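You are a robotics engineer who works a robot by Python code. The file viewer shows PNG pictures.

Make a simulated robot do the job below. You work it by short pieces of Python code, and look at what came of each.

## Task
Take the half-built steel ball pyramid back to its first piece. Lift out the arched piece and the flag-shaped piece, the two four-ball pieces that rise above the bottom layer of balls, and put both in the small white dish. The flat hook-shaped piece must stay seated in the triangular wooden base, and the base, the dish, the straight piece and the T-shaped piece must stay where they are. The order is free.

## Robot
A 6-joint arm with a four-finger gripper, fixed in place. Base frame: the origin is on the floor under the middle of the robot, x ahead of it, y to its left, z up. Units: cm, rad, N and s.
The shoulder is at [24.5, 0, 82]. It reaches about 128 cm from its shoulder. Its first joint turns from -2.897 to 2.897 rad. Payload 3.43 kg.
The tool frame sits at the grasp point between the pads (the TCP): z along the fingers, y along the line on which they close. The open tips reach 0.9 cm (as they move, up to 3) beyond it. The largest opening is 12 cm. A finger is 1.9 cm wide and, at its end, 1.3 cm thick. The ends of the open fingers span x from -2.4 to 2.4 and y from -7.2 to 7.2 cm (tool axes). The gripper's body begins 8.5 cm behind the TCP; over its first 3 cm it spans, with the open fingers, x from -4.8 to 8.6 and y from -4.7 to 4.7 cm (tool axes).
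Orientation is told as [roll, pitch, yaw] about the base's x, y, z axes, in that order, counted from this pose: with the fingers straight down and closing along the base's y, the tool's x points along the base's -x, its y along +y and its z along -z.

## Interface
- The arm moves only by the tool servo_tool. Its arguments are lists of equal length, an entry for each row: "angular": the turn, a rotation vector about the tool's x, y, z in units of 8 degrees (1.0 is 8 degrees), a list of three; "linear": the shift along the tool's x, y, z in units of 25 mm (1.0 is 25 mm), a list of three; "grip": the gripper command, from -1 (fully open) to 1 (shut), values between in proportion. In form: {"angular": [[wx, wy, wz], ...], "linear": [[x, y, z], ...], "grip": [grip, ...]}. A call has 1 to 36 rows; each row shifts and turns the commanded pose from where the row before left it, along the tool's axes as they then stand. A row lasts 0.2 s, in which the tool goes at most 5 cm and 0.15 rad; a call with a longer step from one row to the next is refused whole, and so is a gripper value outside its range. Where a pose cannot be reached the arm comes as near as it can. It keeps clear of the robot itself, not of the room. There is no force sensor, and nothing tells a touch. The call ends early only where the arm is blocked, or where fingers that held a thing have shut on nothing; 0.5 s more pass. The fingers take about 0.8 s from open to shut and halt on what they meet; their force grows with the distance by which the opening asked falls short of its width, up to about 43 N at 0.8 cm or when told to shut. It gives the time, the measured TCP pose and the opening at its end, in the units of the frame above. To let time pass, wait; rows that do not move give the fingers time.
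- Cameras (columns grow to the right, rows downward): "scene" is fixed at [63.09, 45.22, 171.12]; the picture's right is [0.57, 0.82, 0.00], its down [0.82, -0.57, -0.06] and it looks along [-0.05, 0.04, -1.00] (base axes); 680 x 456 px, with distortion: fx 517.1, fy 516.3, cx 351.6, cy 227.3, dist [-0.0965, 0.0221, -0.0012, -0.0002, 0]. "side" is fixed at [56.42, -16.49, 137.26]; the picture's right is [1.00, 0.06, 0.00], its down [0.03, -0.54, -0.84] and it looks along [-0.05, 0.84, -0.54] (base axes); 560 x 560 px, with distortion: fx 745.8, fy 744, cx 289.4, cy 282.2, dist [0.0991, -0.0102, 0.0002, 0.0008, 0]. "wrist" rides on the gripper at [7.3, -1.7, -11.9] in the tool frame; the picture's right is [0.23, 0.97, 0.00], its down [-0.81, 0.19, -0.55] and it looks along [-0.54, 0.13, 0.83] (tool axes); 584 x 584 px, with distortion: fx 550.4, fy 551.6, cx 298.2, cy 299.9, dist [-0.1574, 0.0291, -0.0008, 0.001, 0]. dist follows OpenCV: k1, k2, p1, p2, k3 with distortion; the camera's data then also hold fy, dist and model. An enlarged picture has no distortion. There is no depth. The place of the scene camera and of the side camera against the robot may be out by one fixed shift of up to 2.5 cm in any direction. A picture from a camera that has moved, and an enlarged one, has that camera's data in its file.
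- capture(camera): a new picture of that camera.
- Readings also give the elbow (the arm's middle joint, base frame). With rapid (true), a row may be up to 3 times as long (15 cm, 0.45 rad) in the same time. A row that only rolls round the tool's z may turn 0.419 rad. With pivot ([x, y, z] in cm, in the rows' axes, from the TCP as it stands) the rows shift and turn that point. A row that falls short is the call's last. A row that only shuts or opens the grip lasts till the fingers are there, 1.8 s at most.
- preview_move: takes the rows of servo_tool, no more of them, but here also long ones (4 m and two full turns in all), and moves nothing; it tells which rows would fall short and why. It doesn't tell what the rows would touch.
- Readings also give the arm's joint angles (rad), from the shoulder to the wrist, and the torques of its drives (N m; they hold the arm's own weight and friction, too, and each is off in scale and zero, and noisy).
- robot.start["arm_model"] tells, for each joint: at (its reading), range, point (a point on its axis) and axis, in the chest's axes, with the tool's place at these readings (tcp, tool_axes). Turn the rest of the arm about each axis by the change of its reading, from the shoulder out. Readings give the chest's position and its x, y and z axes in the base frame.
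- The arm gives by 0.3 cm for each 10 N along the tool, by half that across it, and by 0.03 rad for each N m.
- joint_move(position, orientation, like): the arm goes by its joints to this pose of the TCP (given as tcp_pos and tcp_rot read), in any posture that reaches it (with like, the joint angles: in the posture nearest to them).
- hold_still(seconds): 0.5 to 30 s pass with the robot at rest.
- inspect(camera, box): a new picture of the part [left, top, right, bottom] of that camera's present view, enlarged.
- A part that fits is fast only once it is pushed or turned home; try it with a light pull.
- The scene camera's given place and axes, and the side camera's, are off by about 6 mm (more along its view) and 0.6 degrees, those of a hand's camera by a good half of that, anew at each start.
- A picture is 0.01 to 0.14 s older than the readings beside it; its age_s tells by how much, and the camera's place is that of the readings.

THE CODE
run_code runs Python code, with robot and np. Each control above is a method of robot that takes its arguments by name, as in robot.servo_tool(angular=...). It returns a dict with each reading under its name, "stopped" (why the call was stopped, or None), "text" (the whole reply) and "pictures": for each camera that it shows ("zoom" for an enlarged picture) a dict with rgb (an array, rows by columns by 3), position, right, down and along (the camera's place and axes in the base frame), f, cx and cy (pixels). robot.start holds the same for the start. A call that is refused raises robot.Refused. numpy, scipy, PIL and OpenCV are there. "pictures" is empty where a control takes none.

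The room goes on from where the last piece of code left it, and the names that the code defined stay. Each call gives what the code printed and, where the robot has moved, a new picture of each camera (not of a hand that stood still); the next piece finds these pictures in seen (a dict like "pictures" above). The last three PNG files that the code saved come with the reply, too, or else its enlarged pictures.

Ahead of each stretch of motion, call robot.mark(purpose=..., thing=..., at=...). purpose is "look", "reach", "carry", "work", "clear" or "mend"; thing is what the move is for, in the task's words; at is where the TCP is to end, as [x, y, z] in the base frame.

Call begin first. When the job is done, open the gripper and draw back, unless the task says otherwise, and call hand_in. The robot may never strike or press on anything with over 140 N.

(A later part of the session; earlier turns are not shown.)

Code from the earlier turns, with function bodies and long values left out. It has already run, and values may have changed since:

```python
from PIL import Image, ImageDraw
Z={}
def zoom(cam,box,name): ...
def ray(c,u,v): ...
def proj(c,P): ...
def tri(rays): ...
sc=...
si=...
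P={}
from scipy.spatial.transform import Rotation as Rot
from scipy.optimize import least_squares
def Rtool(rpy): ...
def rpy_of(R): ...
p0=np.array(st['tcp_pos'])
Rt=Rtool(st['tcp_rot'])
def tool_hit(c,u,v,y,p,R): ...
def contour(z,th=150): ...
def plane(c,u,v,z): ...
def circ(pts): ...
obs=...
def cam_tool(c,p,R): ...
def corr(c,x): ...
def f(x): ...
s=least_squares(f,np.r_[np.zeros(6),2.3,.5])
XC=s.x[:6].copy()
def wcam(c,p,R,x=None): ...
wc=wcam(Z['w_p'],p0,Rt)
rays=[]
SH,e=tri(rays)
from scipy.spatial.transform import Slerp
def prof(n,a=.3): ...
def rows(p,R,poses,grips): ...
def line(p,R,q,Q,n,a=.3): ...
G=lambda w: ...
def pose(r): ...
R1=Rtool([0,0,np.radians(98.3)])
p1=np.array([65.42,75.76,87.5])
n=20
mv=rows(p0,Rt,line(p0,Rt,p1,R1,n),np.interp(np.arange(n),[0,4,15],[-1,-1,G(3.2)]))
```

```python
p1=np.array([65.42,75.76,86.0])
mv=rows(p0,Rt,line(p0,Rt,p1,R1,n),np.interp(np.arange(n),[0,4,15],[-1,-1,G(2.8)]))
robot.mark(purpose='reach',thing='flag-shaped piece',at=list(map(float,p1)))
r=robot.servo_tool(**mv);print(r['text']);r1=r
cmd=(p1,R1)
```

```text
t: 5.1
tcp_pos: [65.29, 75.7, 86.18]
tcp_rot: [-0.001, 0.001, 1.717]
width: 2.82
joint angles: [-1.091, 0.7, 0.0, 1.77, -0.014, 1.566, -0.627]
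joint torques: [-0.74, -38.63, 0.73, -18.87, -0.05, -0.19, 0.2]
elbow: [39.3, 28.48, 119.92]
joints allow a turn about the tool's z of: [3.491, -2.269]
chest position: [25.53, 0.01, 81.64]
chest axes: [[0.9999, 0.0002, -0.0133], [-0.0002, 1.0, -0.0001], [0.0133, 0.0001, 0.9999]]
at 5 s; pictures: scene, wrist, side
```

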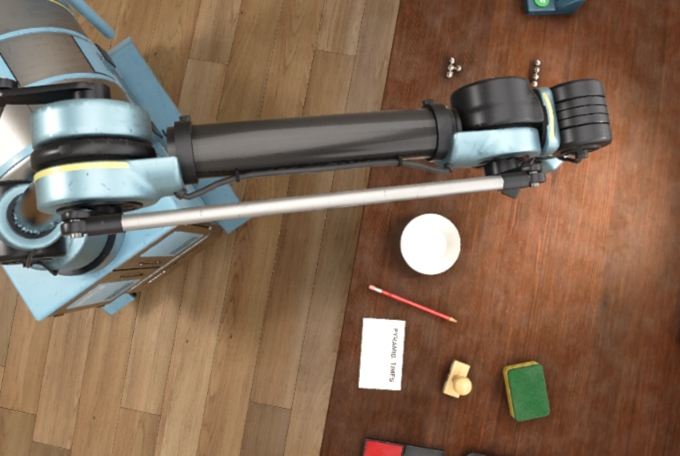

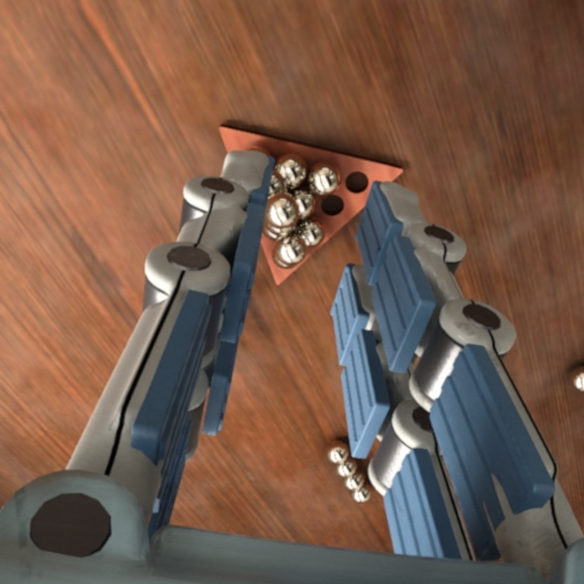

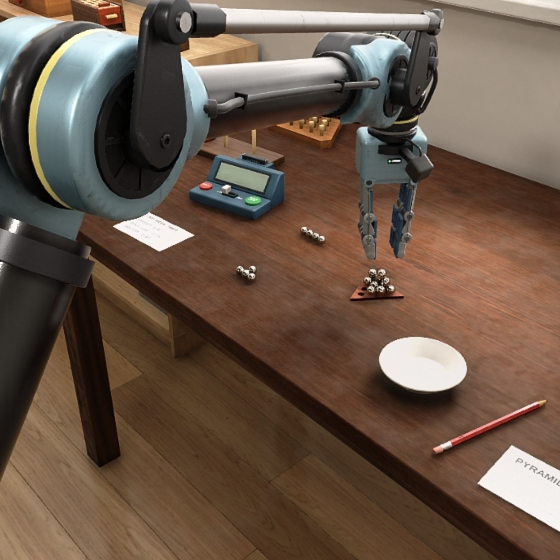

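```python
def up(name,fn,k=2,g=.8):
    im=(255*(Z[name]['rgb']/255.)**g).astype(np.uint8);h,w=im.shape[:2]
    Image.fromarray(im).resize((w*k,h*k),Image.LANCZOS).save(fn)
zoom('wrist',[210,110,430,330],'w1');up('w1','a.png')
zoom('side',[340,215,430,305],'s1');up('s1','b.png')
zoom('wrist',[245,148,375,278],'w1b');up('w1b','c.png')
print({k:v for k,v in Z['w1'].items() if k!='rgb'})
pa,Ra=pose(r1);print(cam_tool(Z['w1'],pa,Ra)['position'])
```

```text
w1 2.59 times; it has an f, cx and cy of its own (584, 584, 3)
s1 6.21 times; it has an f, cx and cy of its own (560, 560, 3)
w1b 4.43 times; it has an f, cx and cy of its own (584, 584, 3)
{'position': array([68.07, 68.82, 97.92]), 'right': array([-0.9287, -0.3708, -0.0029]), 'down': array([-0.3108,  0.7742,  0.5514]), 'along': array([-0.2023,  0.513 , -0.8342]), 'f': 1424.3, 'cx': 233.7, 'cy': 504.5, 'age_s': 0.047}
[  7.22333527  -1.75977127 -11.73102863]
at 5 s; pictures: a.png, b.png, c.png
```

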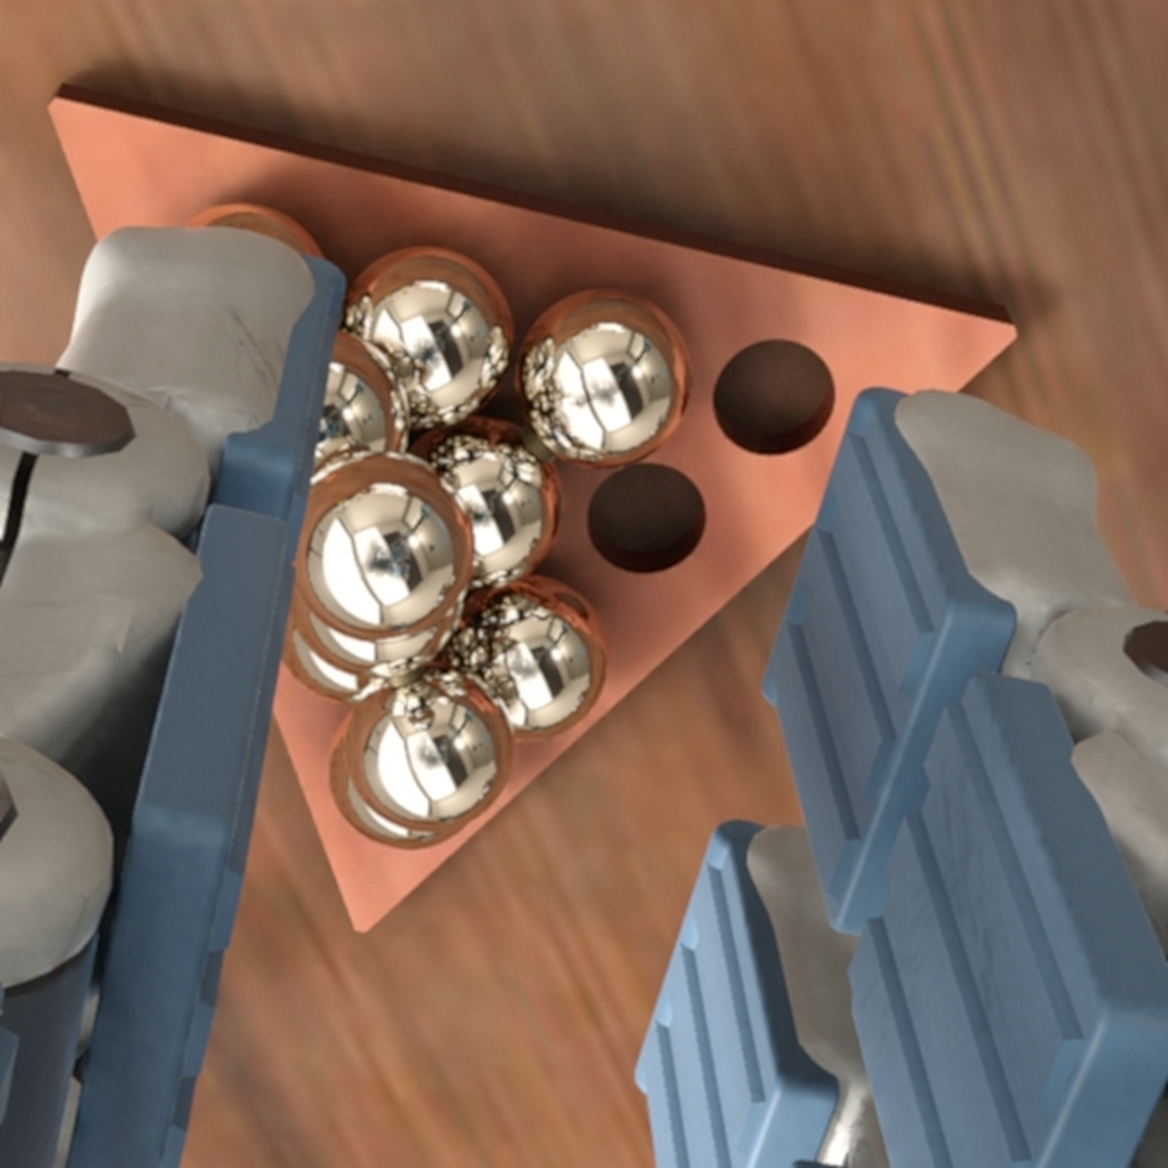

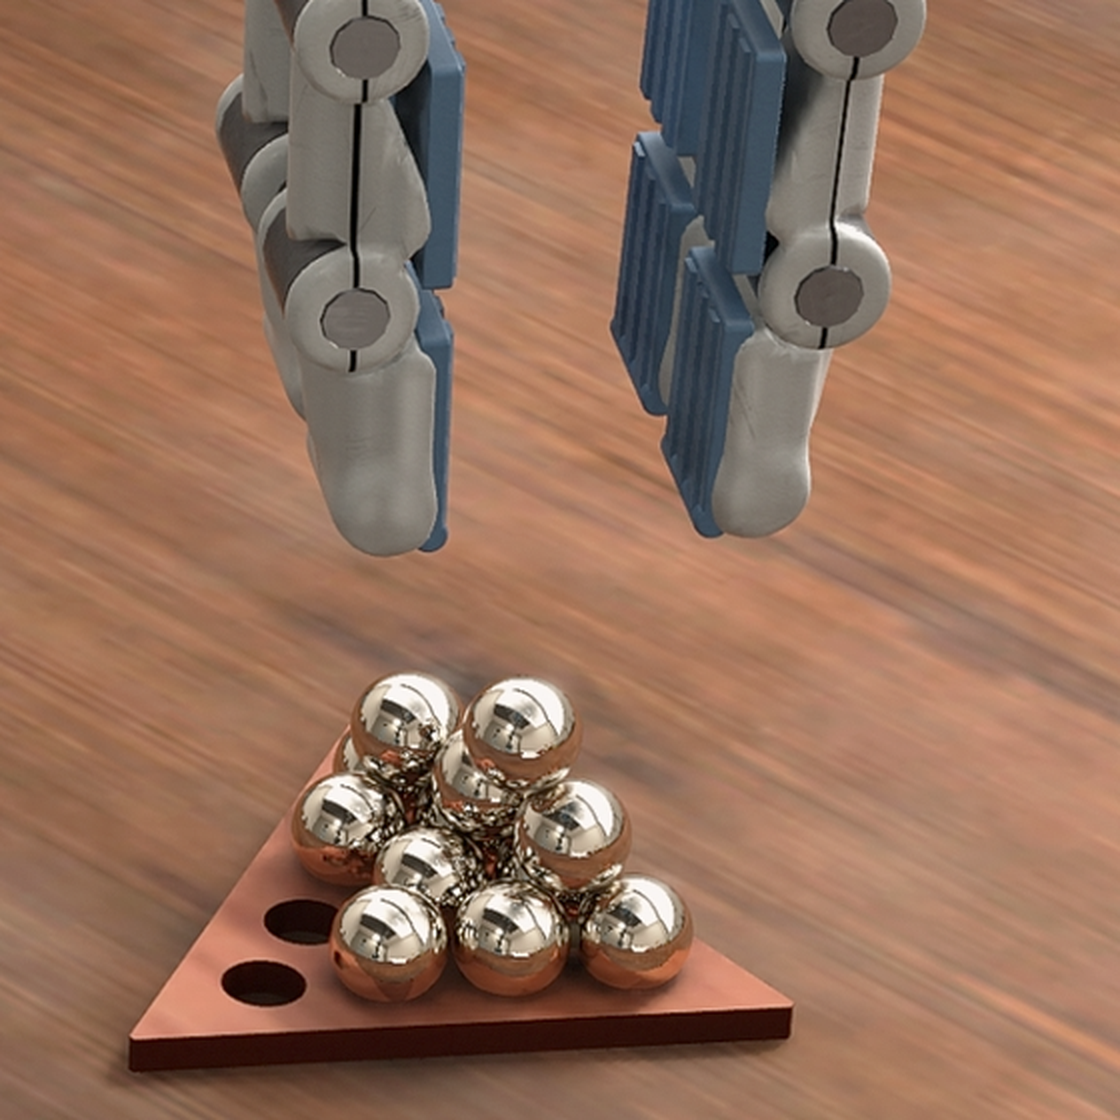

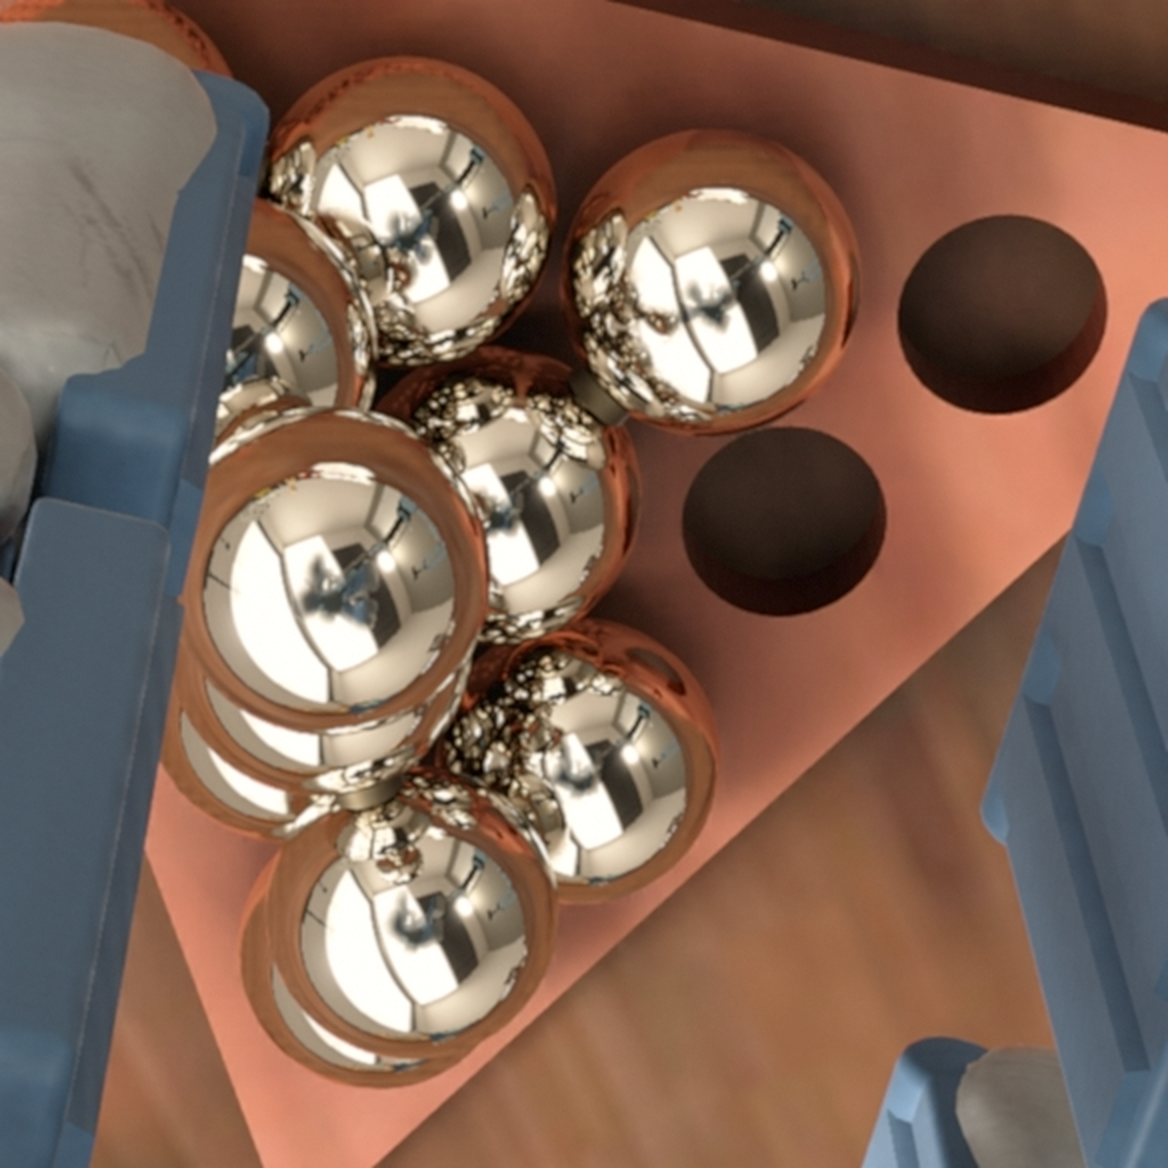

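```python
zoom('wrist',[140,150,280,290],'w1l');up('w1l','a.png')
zoom('wrist',[390,205,530,345],'w1r');up('w1r','b.png')
```

```text
w1l 4.05 times; it has an f, cx and cy of its own (584, 584, 3)
w1r 3.97 times; it has an f, cx and cy of its own (584, 584, 3)
at 5 s; pictures: a.png, b.png
```

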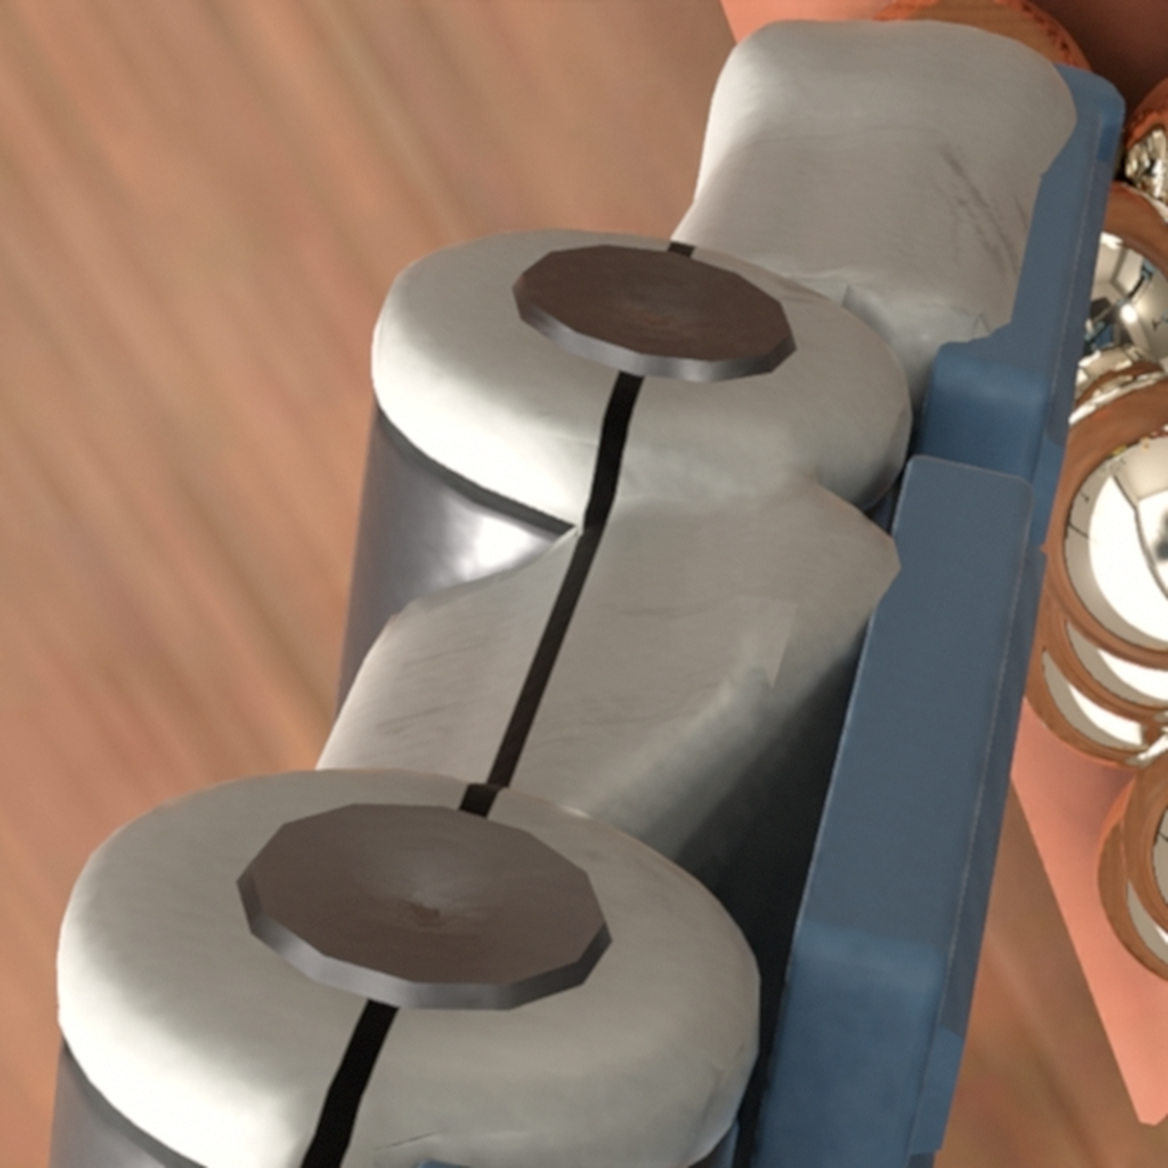

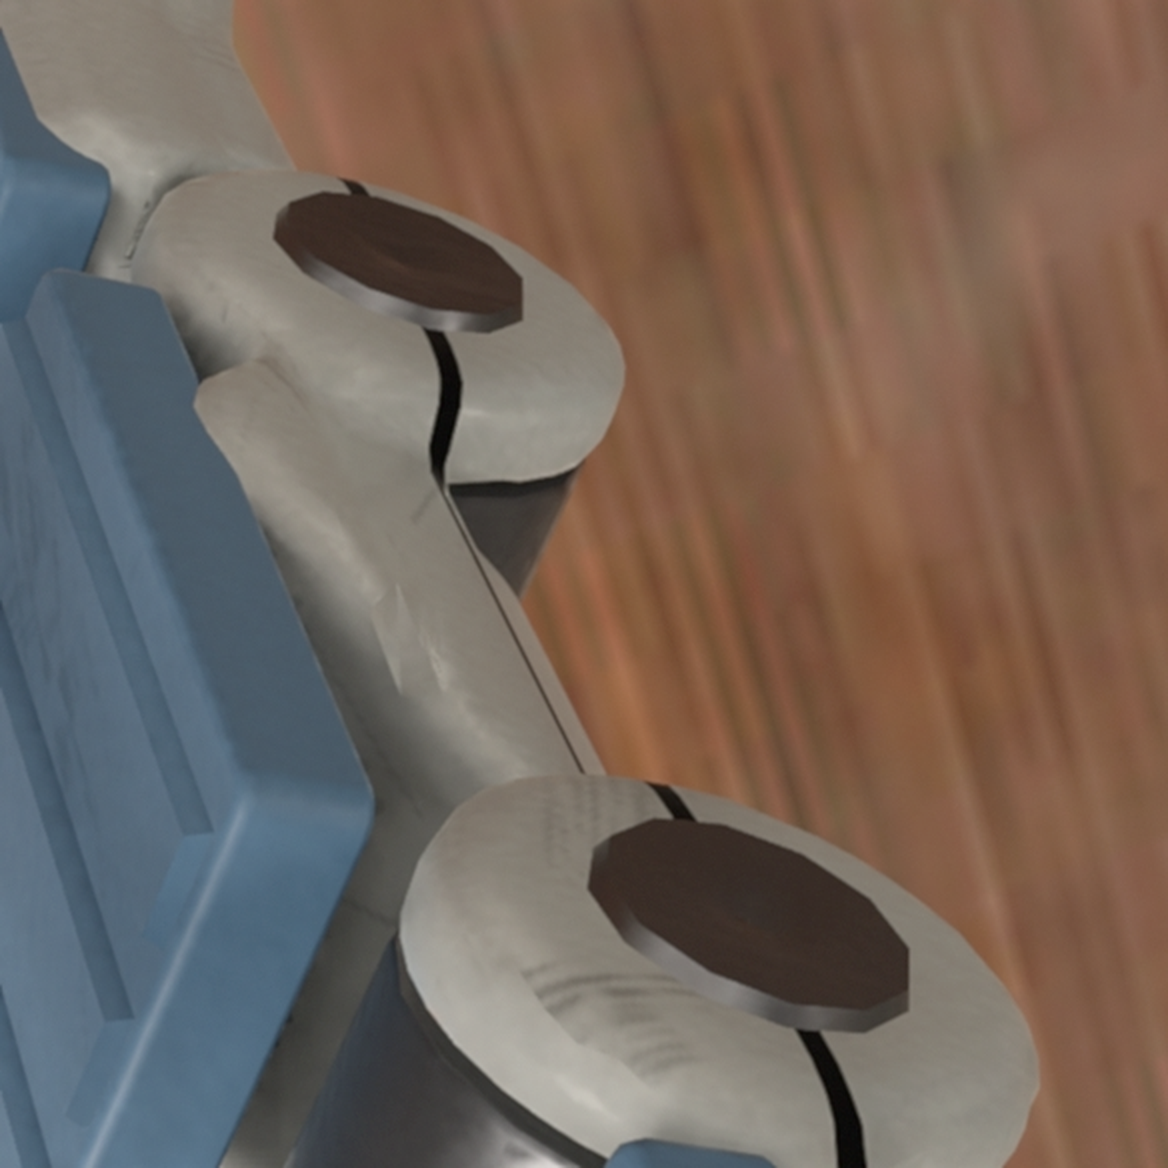

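```python
def axes(c):
    M=np.array([c['right'],c['down'],c['along']]).T;U,_,V=np.linalg.svd(M);return U@V
CT=Rot.from_matrix([Rt.T@axes(Z['w_l']),Ra.T@axes(Z['w1'])]).mean().as_matrix()
CP=np.array([7.28,-1.68,-11.86])
def tpose(c):
    R=axes(c)@CT.T;return c['position']-R@CP,R
print(tpose(Z['w_l'])[0],tpose(Z['w1'])[0],rpy_of(tpose(Z['w1'])[1]))
h=lambda uv,k=2:((uv[0]+.5)/k-.5,(uv[1]+.5)/k-.5)
O=[] # view, uv, point, sigma cm
for k,(u,v) in {**sc,'A':(56,304),'B':(992,92),'C':(727,1005)}.items():O.append(('sc',(190+(u+.5)/4-.5,90+(v+.5)/4-.5),k,.03))
for k,(u,v) in si.items():O.append(('si',(160+(u+.5)/4-.5,130+(v+.5)/4-.5),k,.05 if k in('0300','0111','1110') else .02))
for k,uv in {'A':(131,1038),'C':(792,1004),'Ab':(131,1071),'Cb':(791,1037)}.items():O.append(('s1',h(uv),k,.03))
for k,uv in {'2010':(711,282),'1020':(407,211),'0012':(333,565),'0201':(412,917),'0300':(378,951),'1200':(577,761),'1110':(494,493),'0021':(222,352),'0111':(322,640),'h3000':(1002,313),'h2100':(784,521)}.items():O.append(('w1b',h(uv),k,.02))
for k,uv in {'C':(51,102),'A':(1016,330),'B':(362,931)}.items():O.append(('w1',h(uv),k,.03))
names=sorted({o[2] for o in O})
# finger observations: view, uv, pose view, function of finger params
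F=[]
for n_,uv,(xx,s_) in obs:F.append((n_,uv,'w_l',(lambda g,xx=xx,s_=s_:[np.sign(xx)*(g[0] if abs(xx)>1 else g[1]),6*s_,g[9]]),.04))
for n_,uv,xx,s_ in [('w1',(862,395),2,1),('w1',(763,690),.5,1),('w1',(718,828),-.5,1),('w1',(636,1078),-2,1),('w1',(345,275),2,-1),('s1',(611,330),-2,-1),('s1',(645,410),-.5,-1),('s1',(662,450),.5,-1),('s1',(699,533),2,-1),('s1',(444,545),2,1)]:
    F.append((n_,h(uv),'w1',(lambda g,xx=xx,s_=s_:[np.sign(xx)*(g[0] if abs(xx)>1 else g[1]),g[2]*s_,g[3]]),.05))
for n_,uv,i,s_ in [('w1l',(654,304),5,-1),('w1l',(425,890),7,-1),('w1r',(402,253),5,1),('w1r',(752,912),7,1),('s1',(355,319),5,1),('s1',(828,295),5,-1),('s1',(364,47),7,1),('s1',(861,25),7,-1)]:
    F.append((n_,h(uv),'w1',(lambda g,i=i,s_=s_:[g[4],g[i]*s_,g[i+1]]),.02))
def cam(n_,x):
    c=Z[n_]
    if n_[0]=='w':return wcam(c,*tpose(c),x[:6])
    return corr(c,(x[6:12] if n_.startswith('sc') else x[12:18])+np.r_[x[18:21],0,0,0])
def res1(c,uv,q,sg):
    return (proj(c,q)[0]-uv)/c['f']*np.dot(q-c['position'],c['along'])/sg
def fb(x):
    g=x[21:31];Q=dict(zip(names,x[31:].reshape(-1,3)));C={n_:cam(n_,x) for n_ in {o[0] for o in O+F}};r=[]
    for n_,uv,k,sg in O:r+=list(res1(C[n_],uv,Q[k],sg))
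    for n_,uv,pv,fn,sg in F:
        p,R=tpose(Z[pv]);r+=list(res1(C[n_],uv,p+R@np.array(fn(g)),sg))
    r+=[(Q[k][2]-Q['A'][2])/.02 for k in('B','C','h3000','h2100')]
    r+=list((Q['Ab']-Q['A'])[:2]/.01)+list((Q['Cb']-Q['C'])[:2]/.01)+[(g[9]-.85)/.07]
    return np.r_[r,x[:3]/.35,x[3:6]/.006,x[6:9]/.7,x[9:12]/.01,x[12:15]/.7,x[15:18]/.01,x[18:21]/1.5]
init={**P,'A':[60,76,75.6],'B':[63,83,75.6],'C':[68,77,75.6],'Ab':[60,76,75.2],'Cb':[68,77,75.2]}
x0=np.r_[XC,np.zeros(12),SH,[2.34,.44,1.41,2.9,2.5,2.8,0,2.9,-3,.9],np.concatenate([init[k]+SH for k in names])]
def solve(x0):
    s=least_squares(fb,x0,loss='soft_l1');X=s.x
    print('rms',np.sqrt(np.mean(s.fun**2)),np.abs(s.fun).max());print(X[:21].round(3));print('g',X[21:31].round(3))
    Q=dict(zip(names,X[31:].reshape(-1,3)))
    for k in names:print(k,Q[k].round(2))
    return X,Q
np.set_printoptions(suppress=True)
X,Q=solve(x0)
for i,k in enumerate(names):
    for j in names[:i]:
        d=np.linalg.norm(Q[k]-Q[j])
        if d<1.9:print(k,j,round(d,3),end='; ')
```

```text
[38.81342835 16.93571702 98.60883779] [65.37707851 75.7711125  86.04942256] [-2.46684413e-03  8.89275831e-04  1.71710893e+00]
rms 0.4084040013427882 2.3487056200472485
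[ 0.128 -0.299 -0.027 -0.002  0.003  0.003  0.255 -0.348 -0.638  0.002
 -0.006 -0.003 -0.189  0.169  0.351 -0.002 -0.003 -0.008  0.267 -0.754
 -0.824]
g [ 2.338  0.447  1.454  2.933  2.493  2.672 -0.146  2.756 -3.533  0.85 ]
0012 [65.74 77.18 78.2 ]
0021 [66.4  76.94 76.93]
0030 [67.22 76.58 75.82]
0111 [65.48 78.1  76.95]
0201 [64.55 79.31 76.93]
0300 [64.44 80.13 75.82]
1020 [65.72 76.37 75.82]
1110 [64.82 77.55 75.81]
1200 [63.87 78.75 75.78]
2010 [64.25 76.17 75.82]
A [61.18 74.7  75.32]
Ab [61.18 74.7  74.84]
B [64.16 82.12 75.32]
C [69.09 75.85 75.32]
Cb [69.1  75.85 74.85]
h2100 [63.34 77.35 75.32]
h3000 [62.79 75.96 75.32]
0021 0012 1.457; 0030 0021 1.421; 0111 0012 1.576; 0111 0021 1.485; 0201 0111 1.521; 0300 0201 1.387; 1020 0021 1.42; 1020 0030 1.509; 1110 0111 1.424; 1110 1020 1.494; 1200 0201 1.452; 1200 0300 1.494; 1200 1110 1.521; 2010 1020 1.484; 2010 1110 1.498; Ab A 0.483; Cb C 0.473; h2100 1110 1.572; h2100 1200 1.564; h2100 2010 1.58; h3000 2010 1.563; h3000 h2100 1.492;
at 5 s; pictures: none, as the robot has not moved
```

```python
pc,Rc=tpose(Z['w1'])
p2=Q['0012']+1.39*R1[:,0];p2[2]=81.1
mv=rows(pc,R1,line(pc,R1,p2,R1,7),[G(2.8)]*7)
robot.mark(purpose='reach',thing='flag-shaped piece',at=list(map(float,p2)))
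r=robot.servo_tool(**mv);print(r['text'],p2)
zoom('wrist',[210,170,430,390],'w2');up('w2','a.png')
zoom('side',[345,240,415,310],'s2');up('s2','b.png')
pc,Rc=tpose(Z['w2']);print(pc,rpy_of(Rc),Rc.T@(Q['0012']-pc))
for n_ in('w2','s2'):
    c=cam(n_,X);print(n_,{k:(proj(c,Q[k])[0]*2+.5).round().tolist() for k in names})
    print([(xx,s_,(proj(c,pc+Rc@np.array([xx,s_*X[23],X[24]]))[0]*2+.5).round().tolist()) for xx in(2.34,-2.34) for s_ in (1,-1)])
    print('pins',[(proj(c,pc+Rc@np.array([X[25],s_*X[26],X[27]]))[0]*2+.5).round().tolist() for s_ in (1,-1)])
```

```text
t: 6.8
tcp_pos: [66.02, 75.67, 81.12]
tcp_rot: [-0.001, 0.001, 1.717]
width: 2.82
joint angles: [-1.086, 0.735, 0.0, 1.861, -0.014, 1.566, -0.632]
joint torques: [0.4, -39.14, 0.18, -19.54, 0.07, -0.03, 0.13]
elbow: [40.27, 29.5, 119.02]
joints allow a turn about the tool's z of: [3.665, -2.269]
chest position: [25.53, 0.02, 81.63]
chest axes: [[0.9999, 0.0002, -0.0133], [-0.0002, 1.0, -0.0001], [0.0133, 0.0001, 0.9999]] [65.93668364 75.80931978 81.1       ]
w2 2.61 times; it has an f, cx and cy of its own (584, 584, 3)
s2 7.98 times; it has an f, cx and cy of its own (560, 560, 3)
[65.9984362  75.76789092 81.03722879] [-0.00118932  0.00148277  1.71490238] [-1.44406691  0.05958143  2.83120325]
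w2 {'0012': [456.0, 603.0], '0021': [372.0, 432.0], '0030': [278.0, 266.0], '0111': [443.0, 625.0], '0201': [504.0, 805.0], '0300': [476.0, 806.0], '1020': [504.0, 314.0], '1110': [562.0, 504.0], '1200': [621.0, 680.0], '2010': [721.0, 362.0], 'A': [1222.0, 296.0], 'Ab': [1206.0, 266.0], 'B': [415.0, 972.0], 'C': [43.0, 35.0], 'Cb': [52.0, 9.0], 'h2100': [766.0, 513.0], 'h3000': [924.0, 374.0]}
[(2.34, 1, [867.0, 62.0]), (2.34, -1, [339.0, -59.0]), (-2.34, 1, [640.0, 756.0]), (-2.34, -1, [183.0, 667.0])]
pins [[1214.0, 339.0], [43.0, 83.0]]
s2 {'0012': [589.0, 541.0], '0021': [653.0, 673.0], '0030': [734.0, 796.0], '0111': [547.0, 602.0], '0201': [443.0, 533.0], '0300': [419.0, 585.0], '1020': [575.0, 804.0], '1110': [471.0, 733.0], '1200': [365.0, 665.0], '2010': [418.0, 811.0], 'A': [88.0, 933.0], 'Ab': [86.0, 976.0], 'B': [379.0, 519.0], 'C': [938.0, 890.0], 'Cb': [933.0, 933.0], 'h2100': [311.0, 784.0], 'h3000': [258.0, 863.0]}
[(2.34, 1, [519.0, 779.0]), (2.34, -1, [837.0, 763.0]), (-2.34, 1, [422.0, 507.0]), (-2.34, -1, [729.0, 492.0])]
pins [[410.0, 504.0], [1003.0, 475.0]]
at 7 s; pictures: scene, wrist, side, a.png, b.png
```

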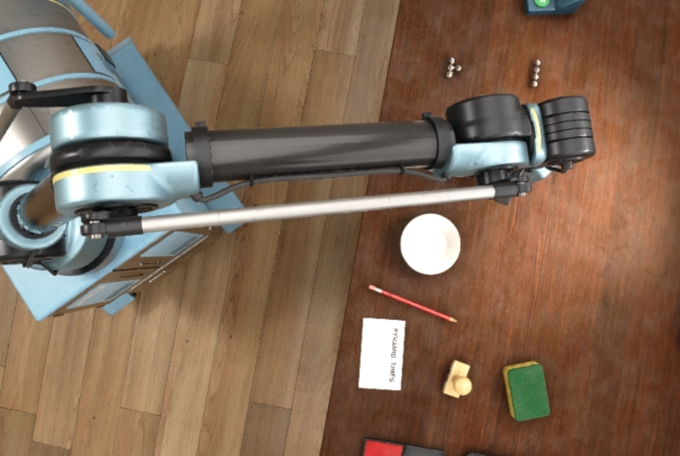

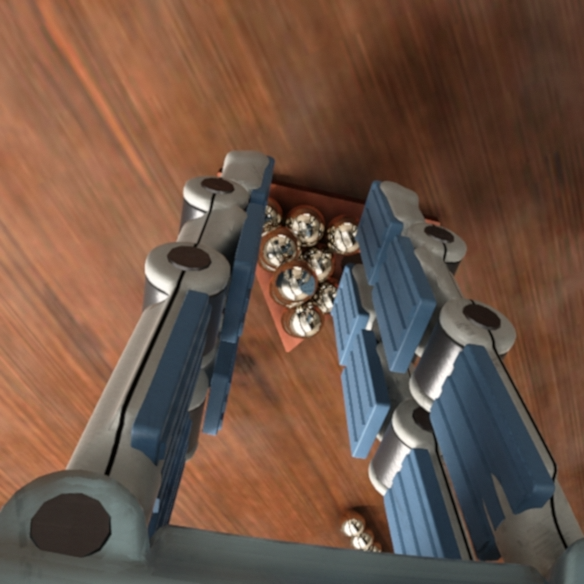

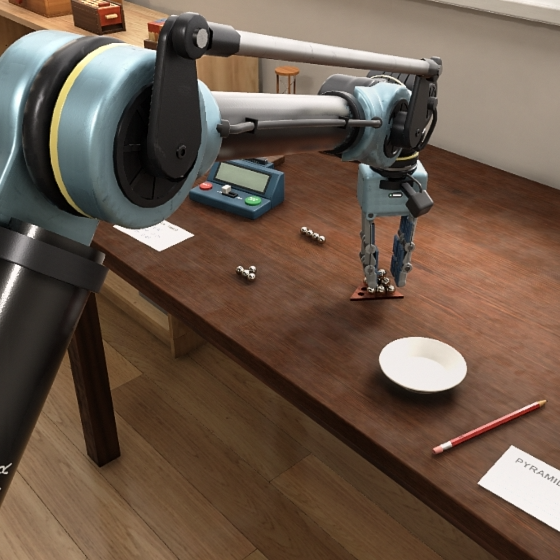

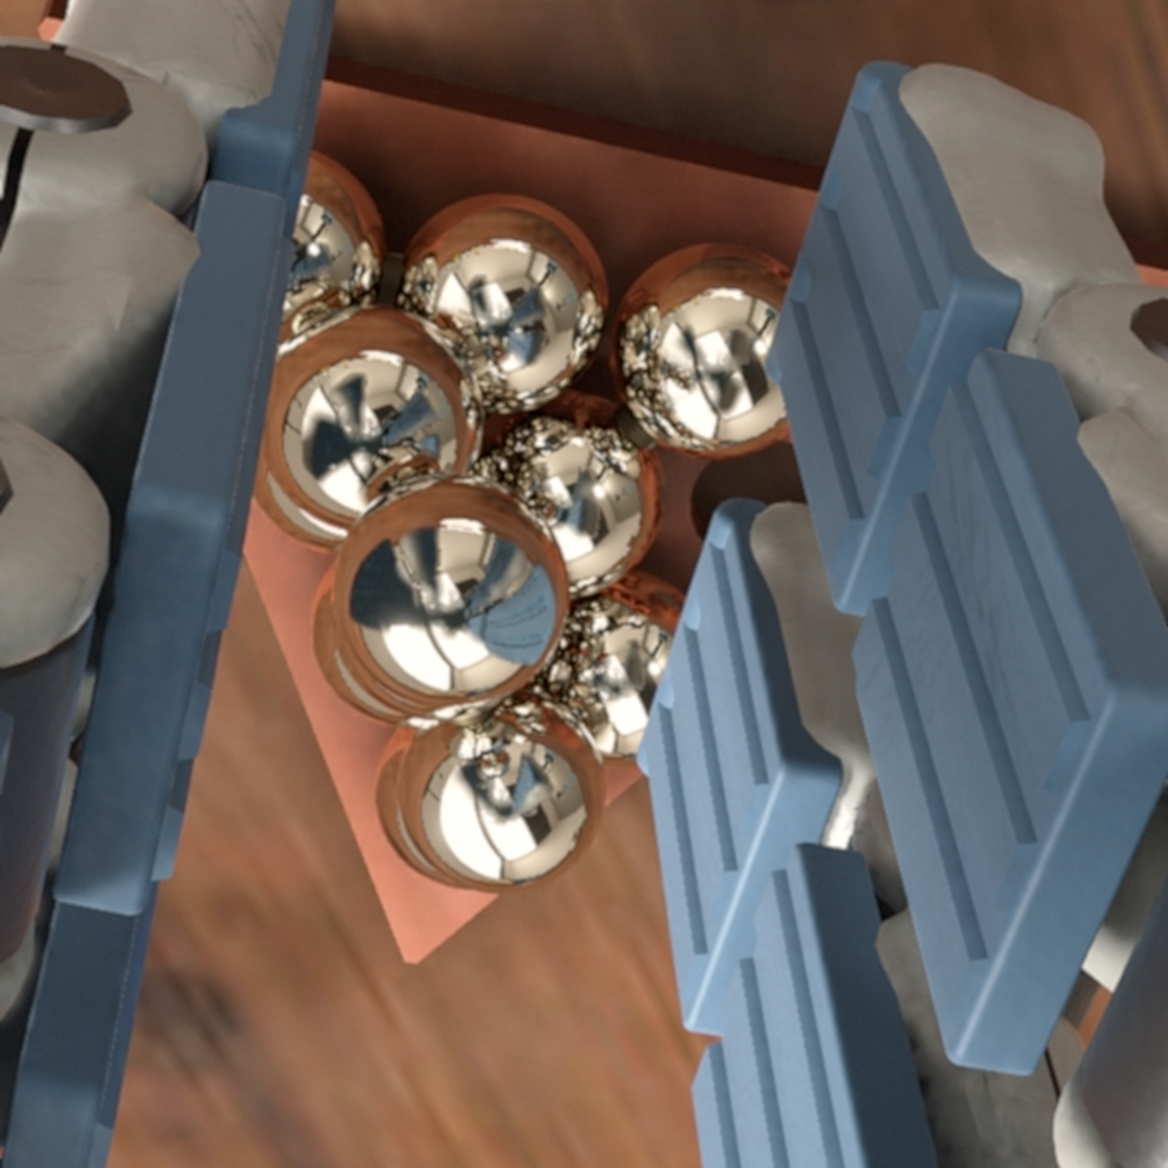

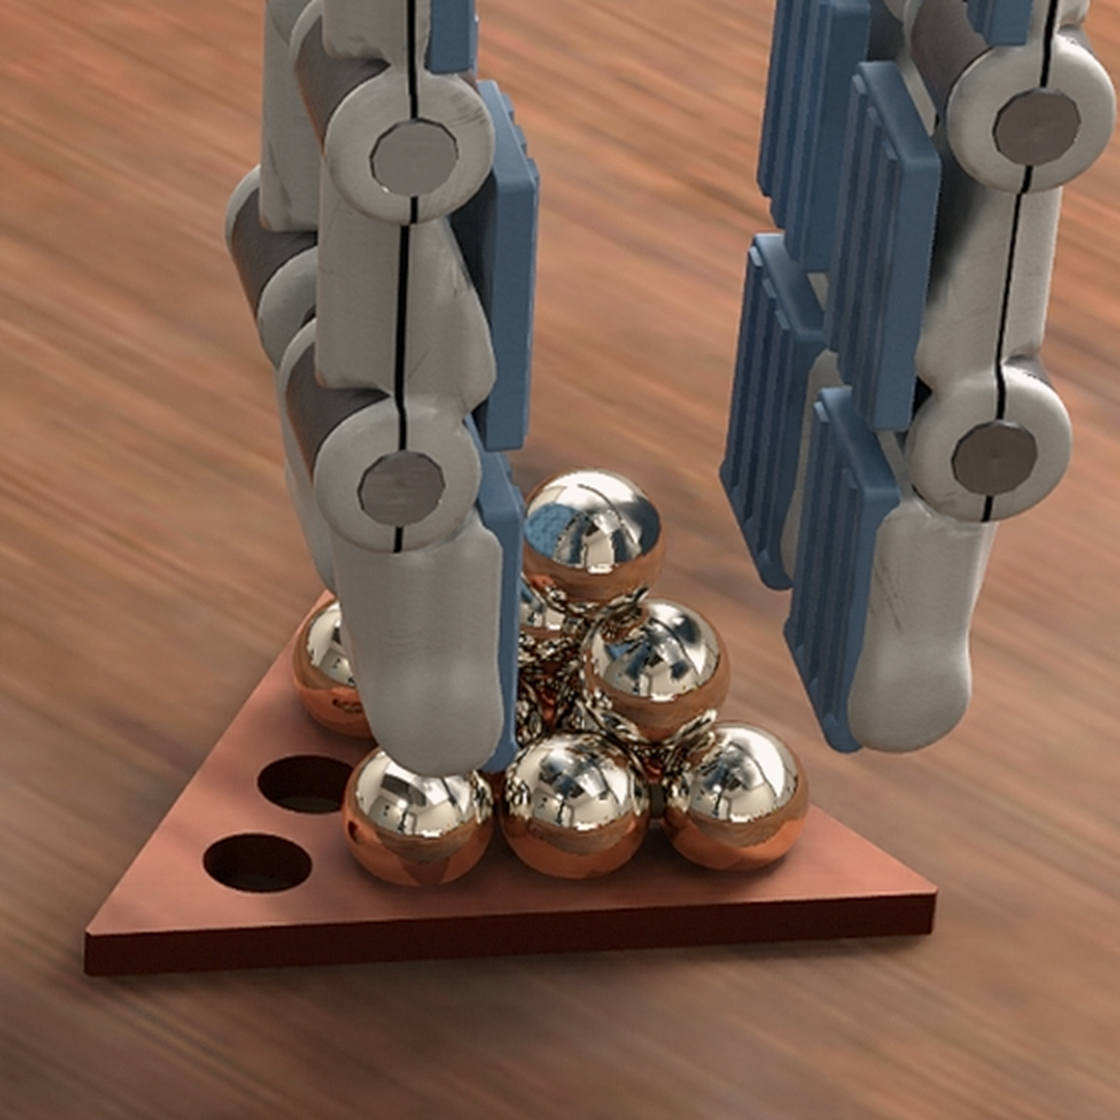

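```python
def locate(wn,wobs,sn=None,sobs=()):
    pc,Rc=tpose(Z[wn]);cw=cam(wn,X)
    def f(d):
        r=[]
        for k,uv in wobs.items():r+=list(res1(cw,h(uv),Q[k]-d,.03))
        for uv,t in sobs:r+=list(res1(cam(sn,X),h(uv),pc+d+Rc@np.array(t),.03))
        return np.r_[r,d/.15]
    s=least_squares(f,np.zeros(3));print('d',s.x.round(3),'rms',np.sqrt(np.mean(s.fun**2)).round(2))
    return pc+s.x,Rc
g=X[21:31]
pt,Rc=locate('w2',{'0012':(452,592),'0021':(368,421),'1020':(502,304),'0201':(503,795),'2010':(719,351),'B':(411,962),'C':(41,25)},'s2',[((401,489),[g[4],g[5],g[6]]),((995,458),[g[4],-g[5],g[6]]),((414,158),[g[4],g[7],g[8]]),((1038,126),[g[4],-g[7],g[8]])])
for k in('0012','0021','0111','0201'):print(k,(Rc.T@(Q[k]-pt)).round(2))
```

```text
d [-0.045  0.012  0.133] rms 0.85
0012 [-1.43  0.02  2.96]
0021 [-1.09 -0.61  4.24]
0111 [-2.37  0.14  4.22]
0201 [-3.7   0.88  4.23]
at 7 s; pictures: none, as the robot has not moved
```

```python
p3=pt+np.array([0,0,-.38])
robot.mark(purpose='reach',thing='flag-shaped piece',at=list(map(float,p3)))
mv=rows(pt,R1,line(pt,R1,p3,R1,2)+[(p3,R1)]*2,[G(2.45),G(2.05),G(1.55),G(.95)])
r=robot.servo_tool(**mv);print(r['text'])
zoom('wrist',[210,170,430,390],'w3');up('w3','a.png')
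zoom('side',[345,240,415,310],'s3');up('s3','b.png')
print(tpose(Z['w3'])[0])
```

```text
t: 8.2
tcp_pos: [65.85, 75.78, 80.8]
tcp_rot: [0.001, 0.001, 1.718]
width: 1.44
joint angles: [-1.086, 0.738, 0.0, 1.866, -0.012, 1.566, -0.632]
joint torques: [-0.18, -39.73, 0.57, -18.27, 0.03, -0.03, 0.18]
elbow: [40.27, 29.61, 118.75]
joints allow a turn about the tool's z of: [3.665, -2.269]
chest position: [25.53, 0.02, 81.63]
chest axes: [[0.9999, 0.0001, -0.0133], [-0.0002, 1.0, -0.0001], [0.0133, 0.0001, 0.9999]]
w3 2.61 times; it has an f, cx and cy of its own (584, 584, 3)
s3 7.98 times; it has an f, cx and cy of its own (560, 560, 3)
[65.80952923 75.93537577 80.73694915]
at 8 s; pictures: scene, wrist, side, a.png, b.png
```

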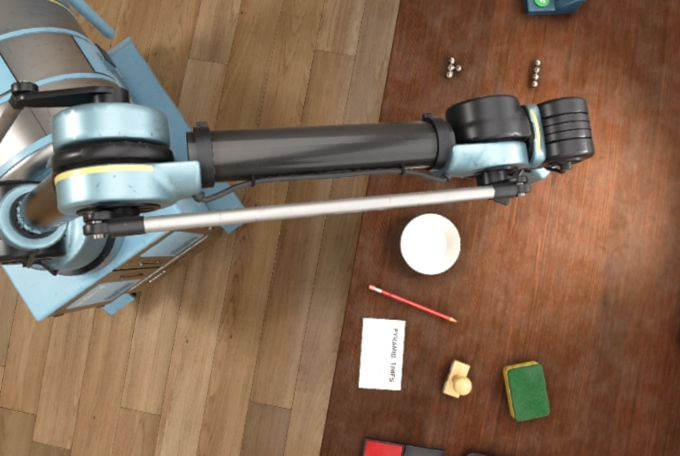

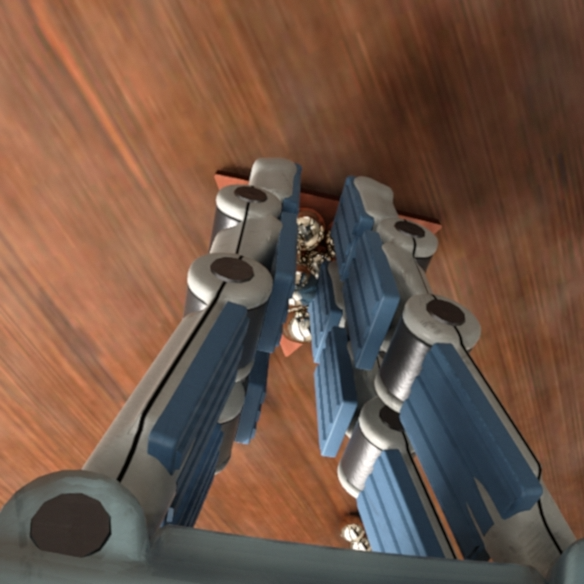

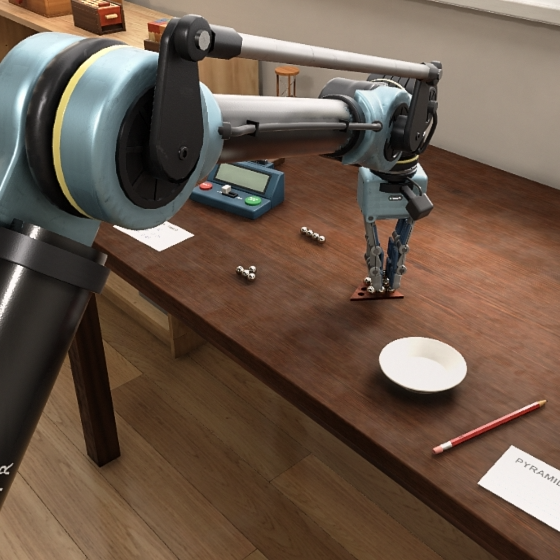

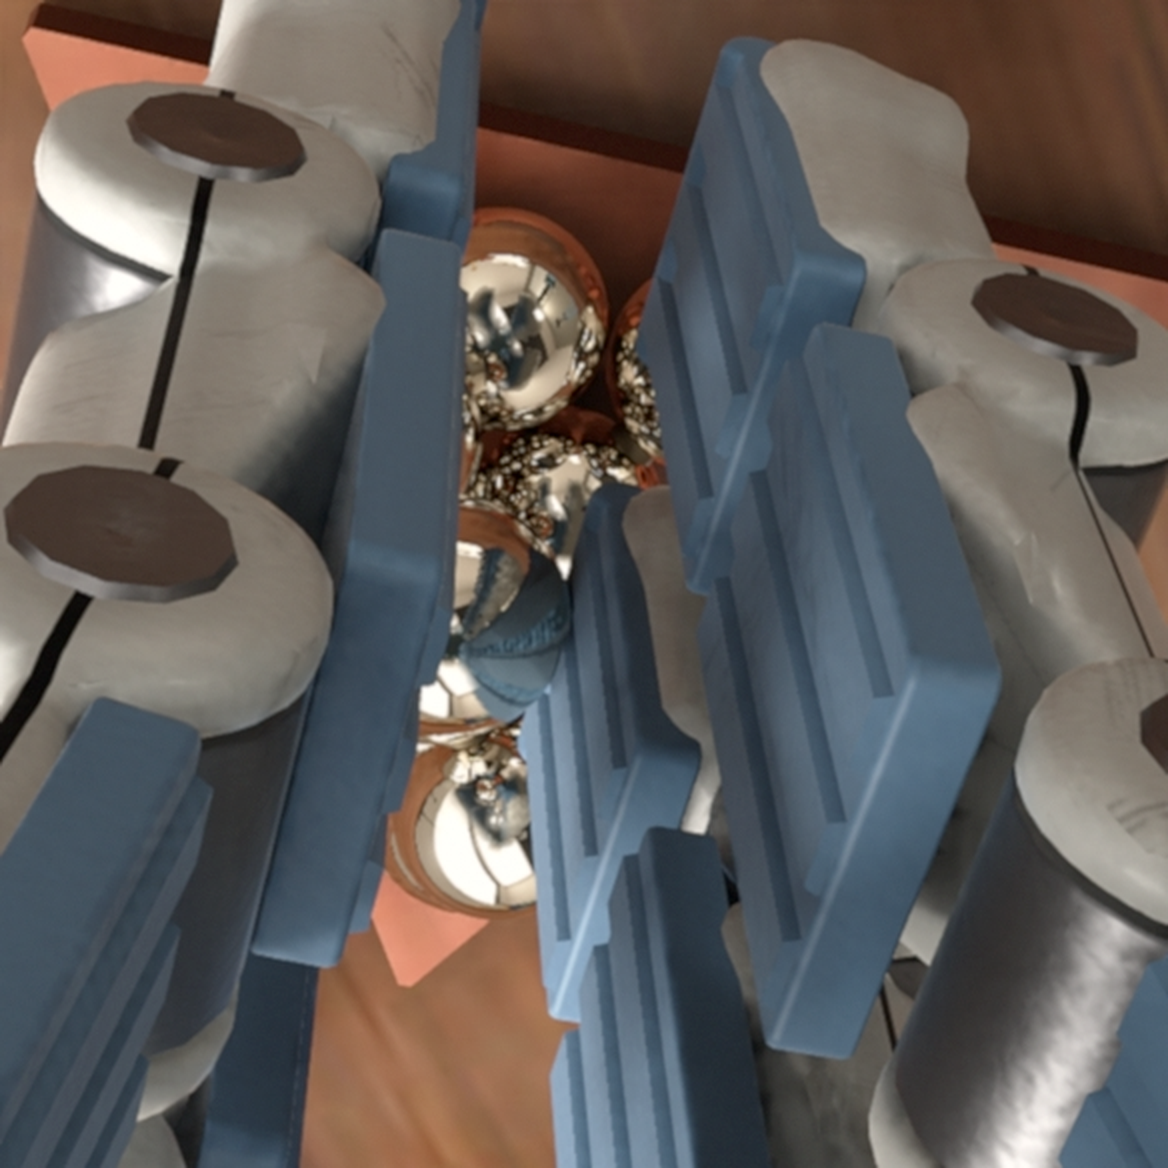

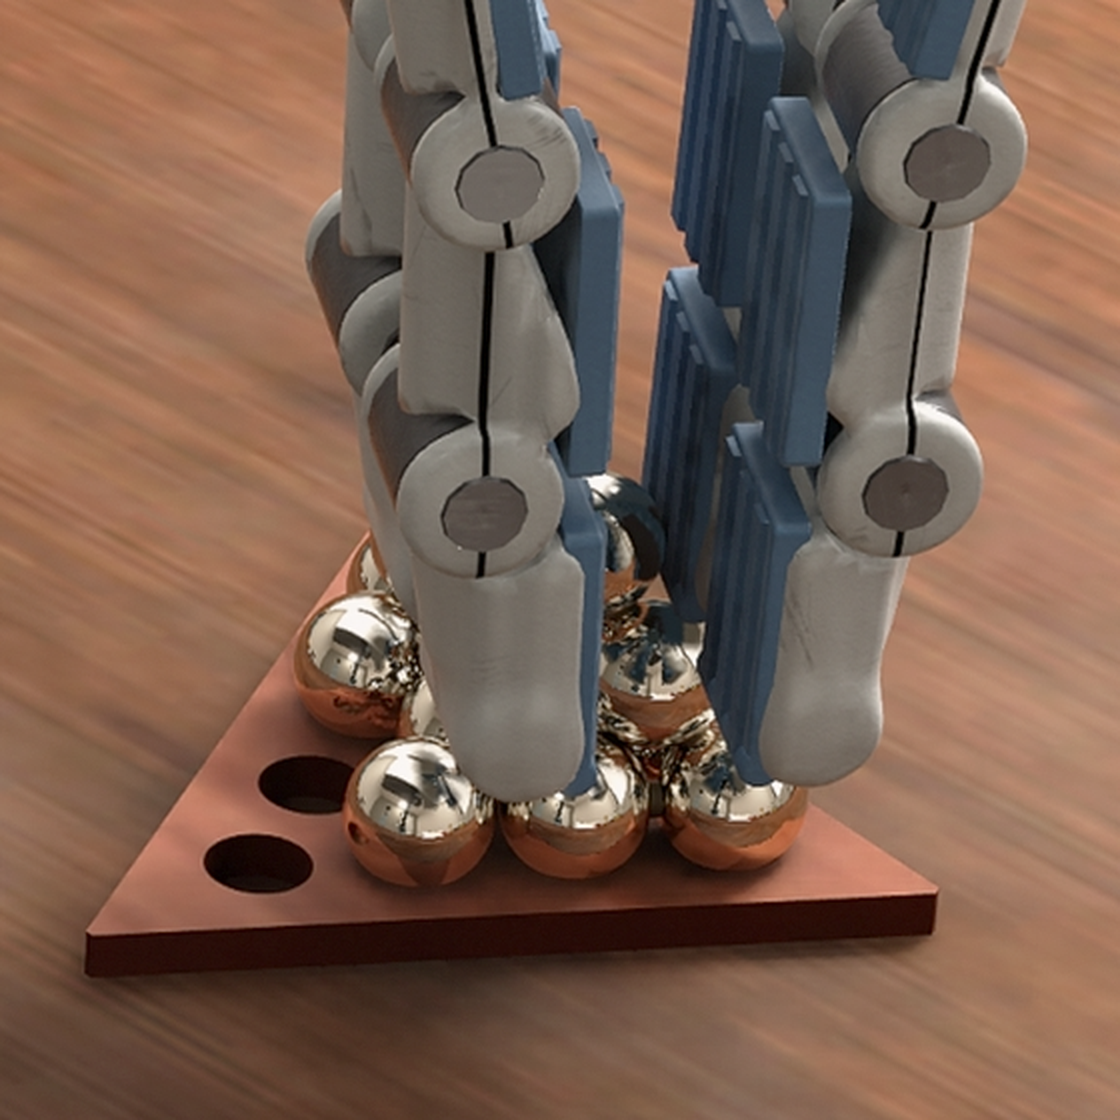

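```python
d=[(0,0,.15),(0,0,.4),(0,0,.75),(.03,-.03,1.2),(.1,-.12,1.85),(.2,-.3,2.7),(.3,-.6,3.7),(.4,-1.,4.6),(.5,-1.3,5.2)]
ps=[(p3+np.array(a_),R1) for a_ in d];p4=ps[-1][0]
robot.mark(purpose='carry',thing='flag-shaped piece',at=list(map(float,p4)))
r=robot.servo_tool(**rows(p3,R1,ps,[G(.95)]*len(ps)));print(r['text'])
zoom('wrist',[210,150,430,370],'w4');up('w4','a.png')
zoom('side',[340,220,430,310],'s4');up('s4','b.png')
```

```text
t: 10.4
tcp_pos: [66.33, 74.54, 85.91]
tcp_rot: [0.001, 0.001, 1.718]
width: 1.44
joint angles: [-1.075, 0.689, 0.0, 1.784, -0.012, 1.566, -0.644]
joint torques: [0.53, -38.09, 0.76, -19.4, -0.11, -0.06, 0.22]
elbow: [39.65, 27.89, 120.35]
joints allow a turn about the tool's z of: [3.665, -2.269]
chest position: [25.53, 0.02, 81.63]
chest axes: [[0.9999, 0.0001, -0.0133], [-0.0001, 1.0, -0.0001], [0.0133, 0.0001, 0.9999]]
w4 2.61 times; it has an f, cx and cy of its own (584, 584, 3)
s4 6.21 times; it has an f, cx and cy of its own (560, 560, 3)
at 10 s; pictures: scene, wrist, side, a.png, b.png
```

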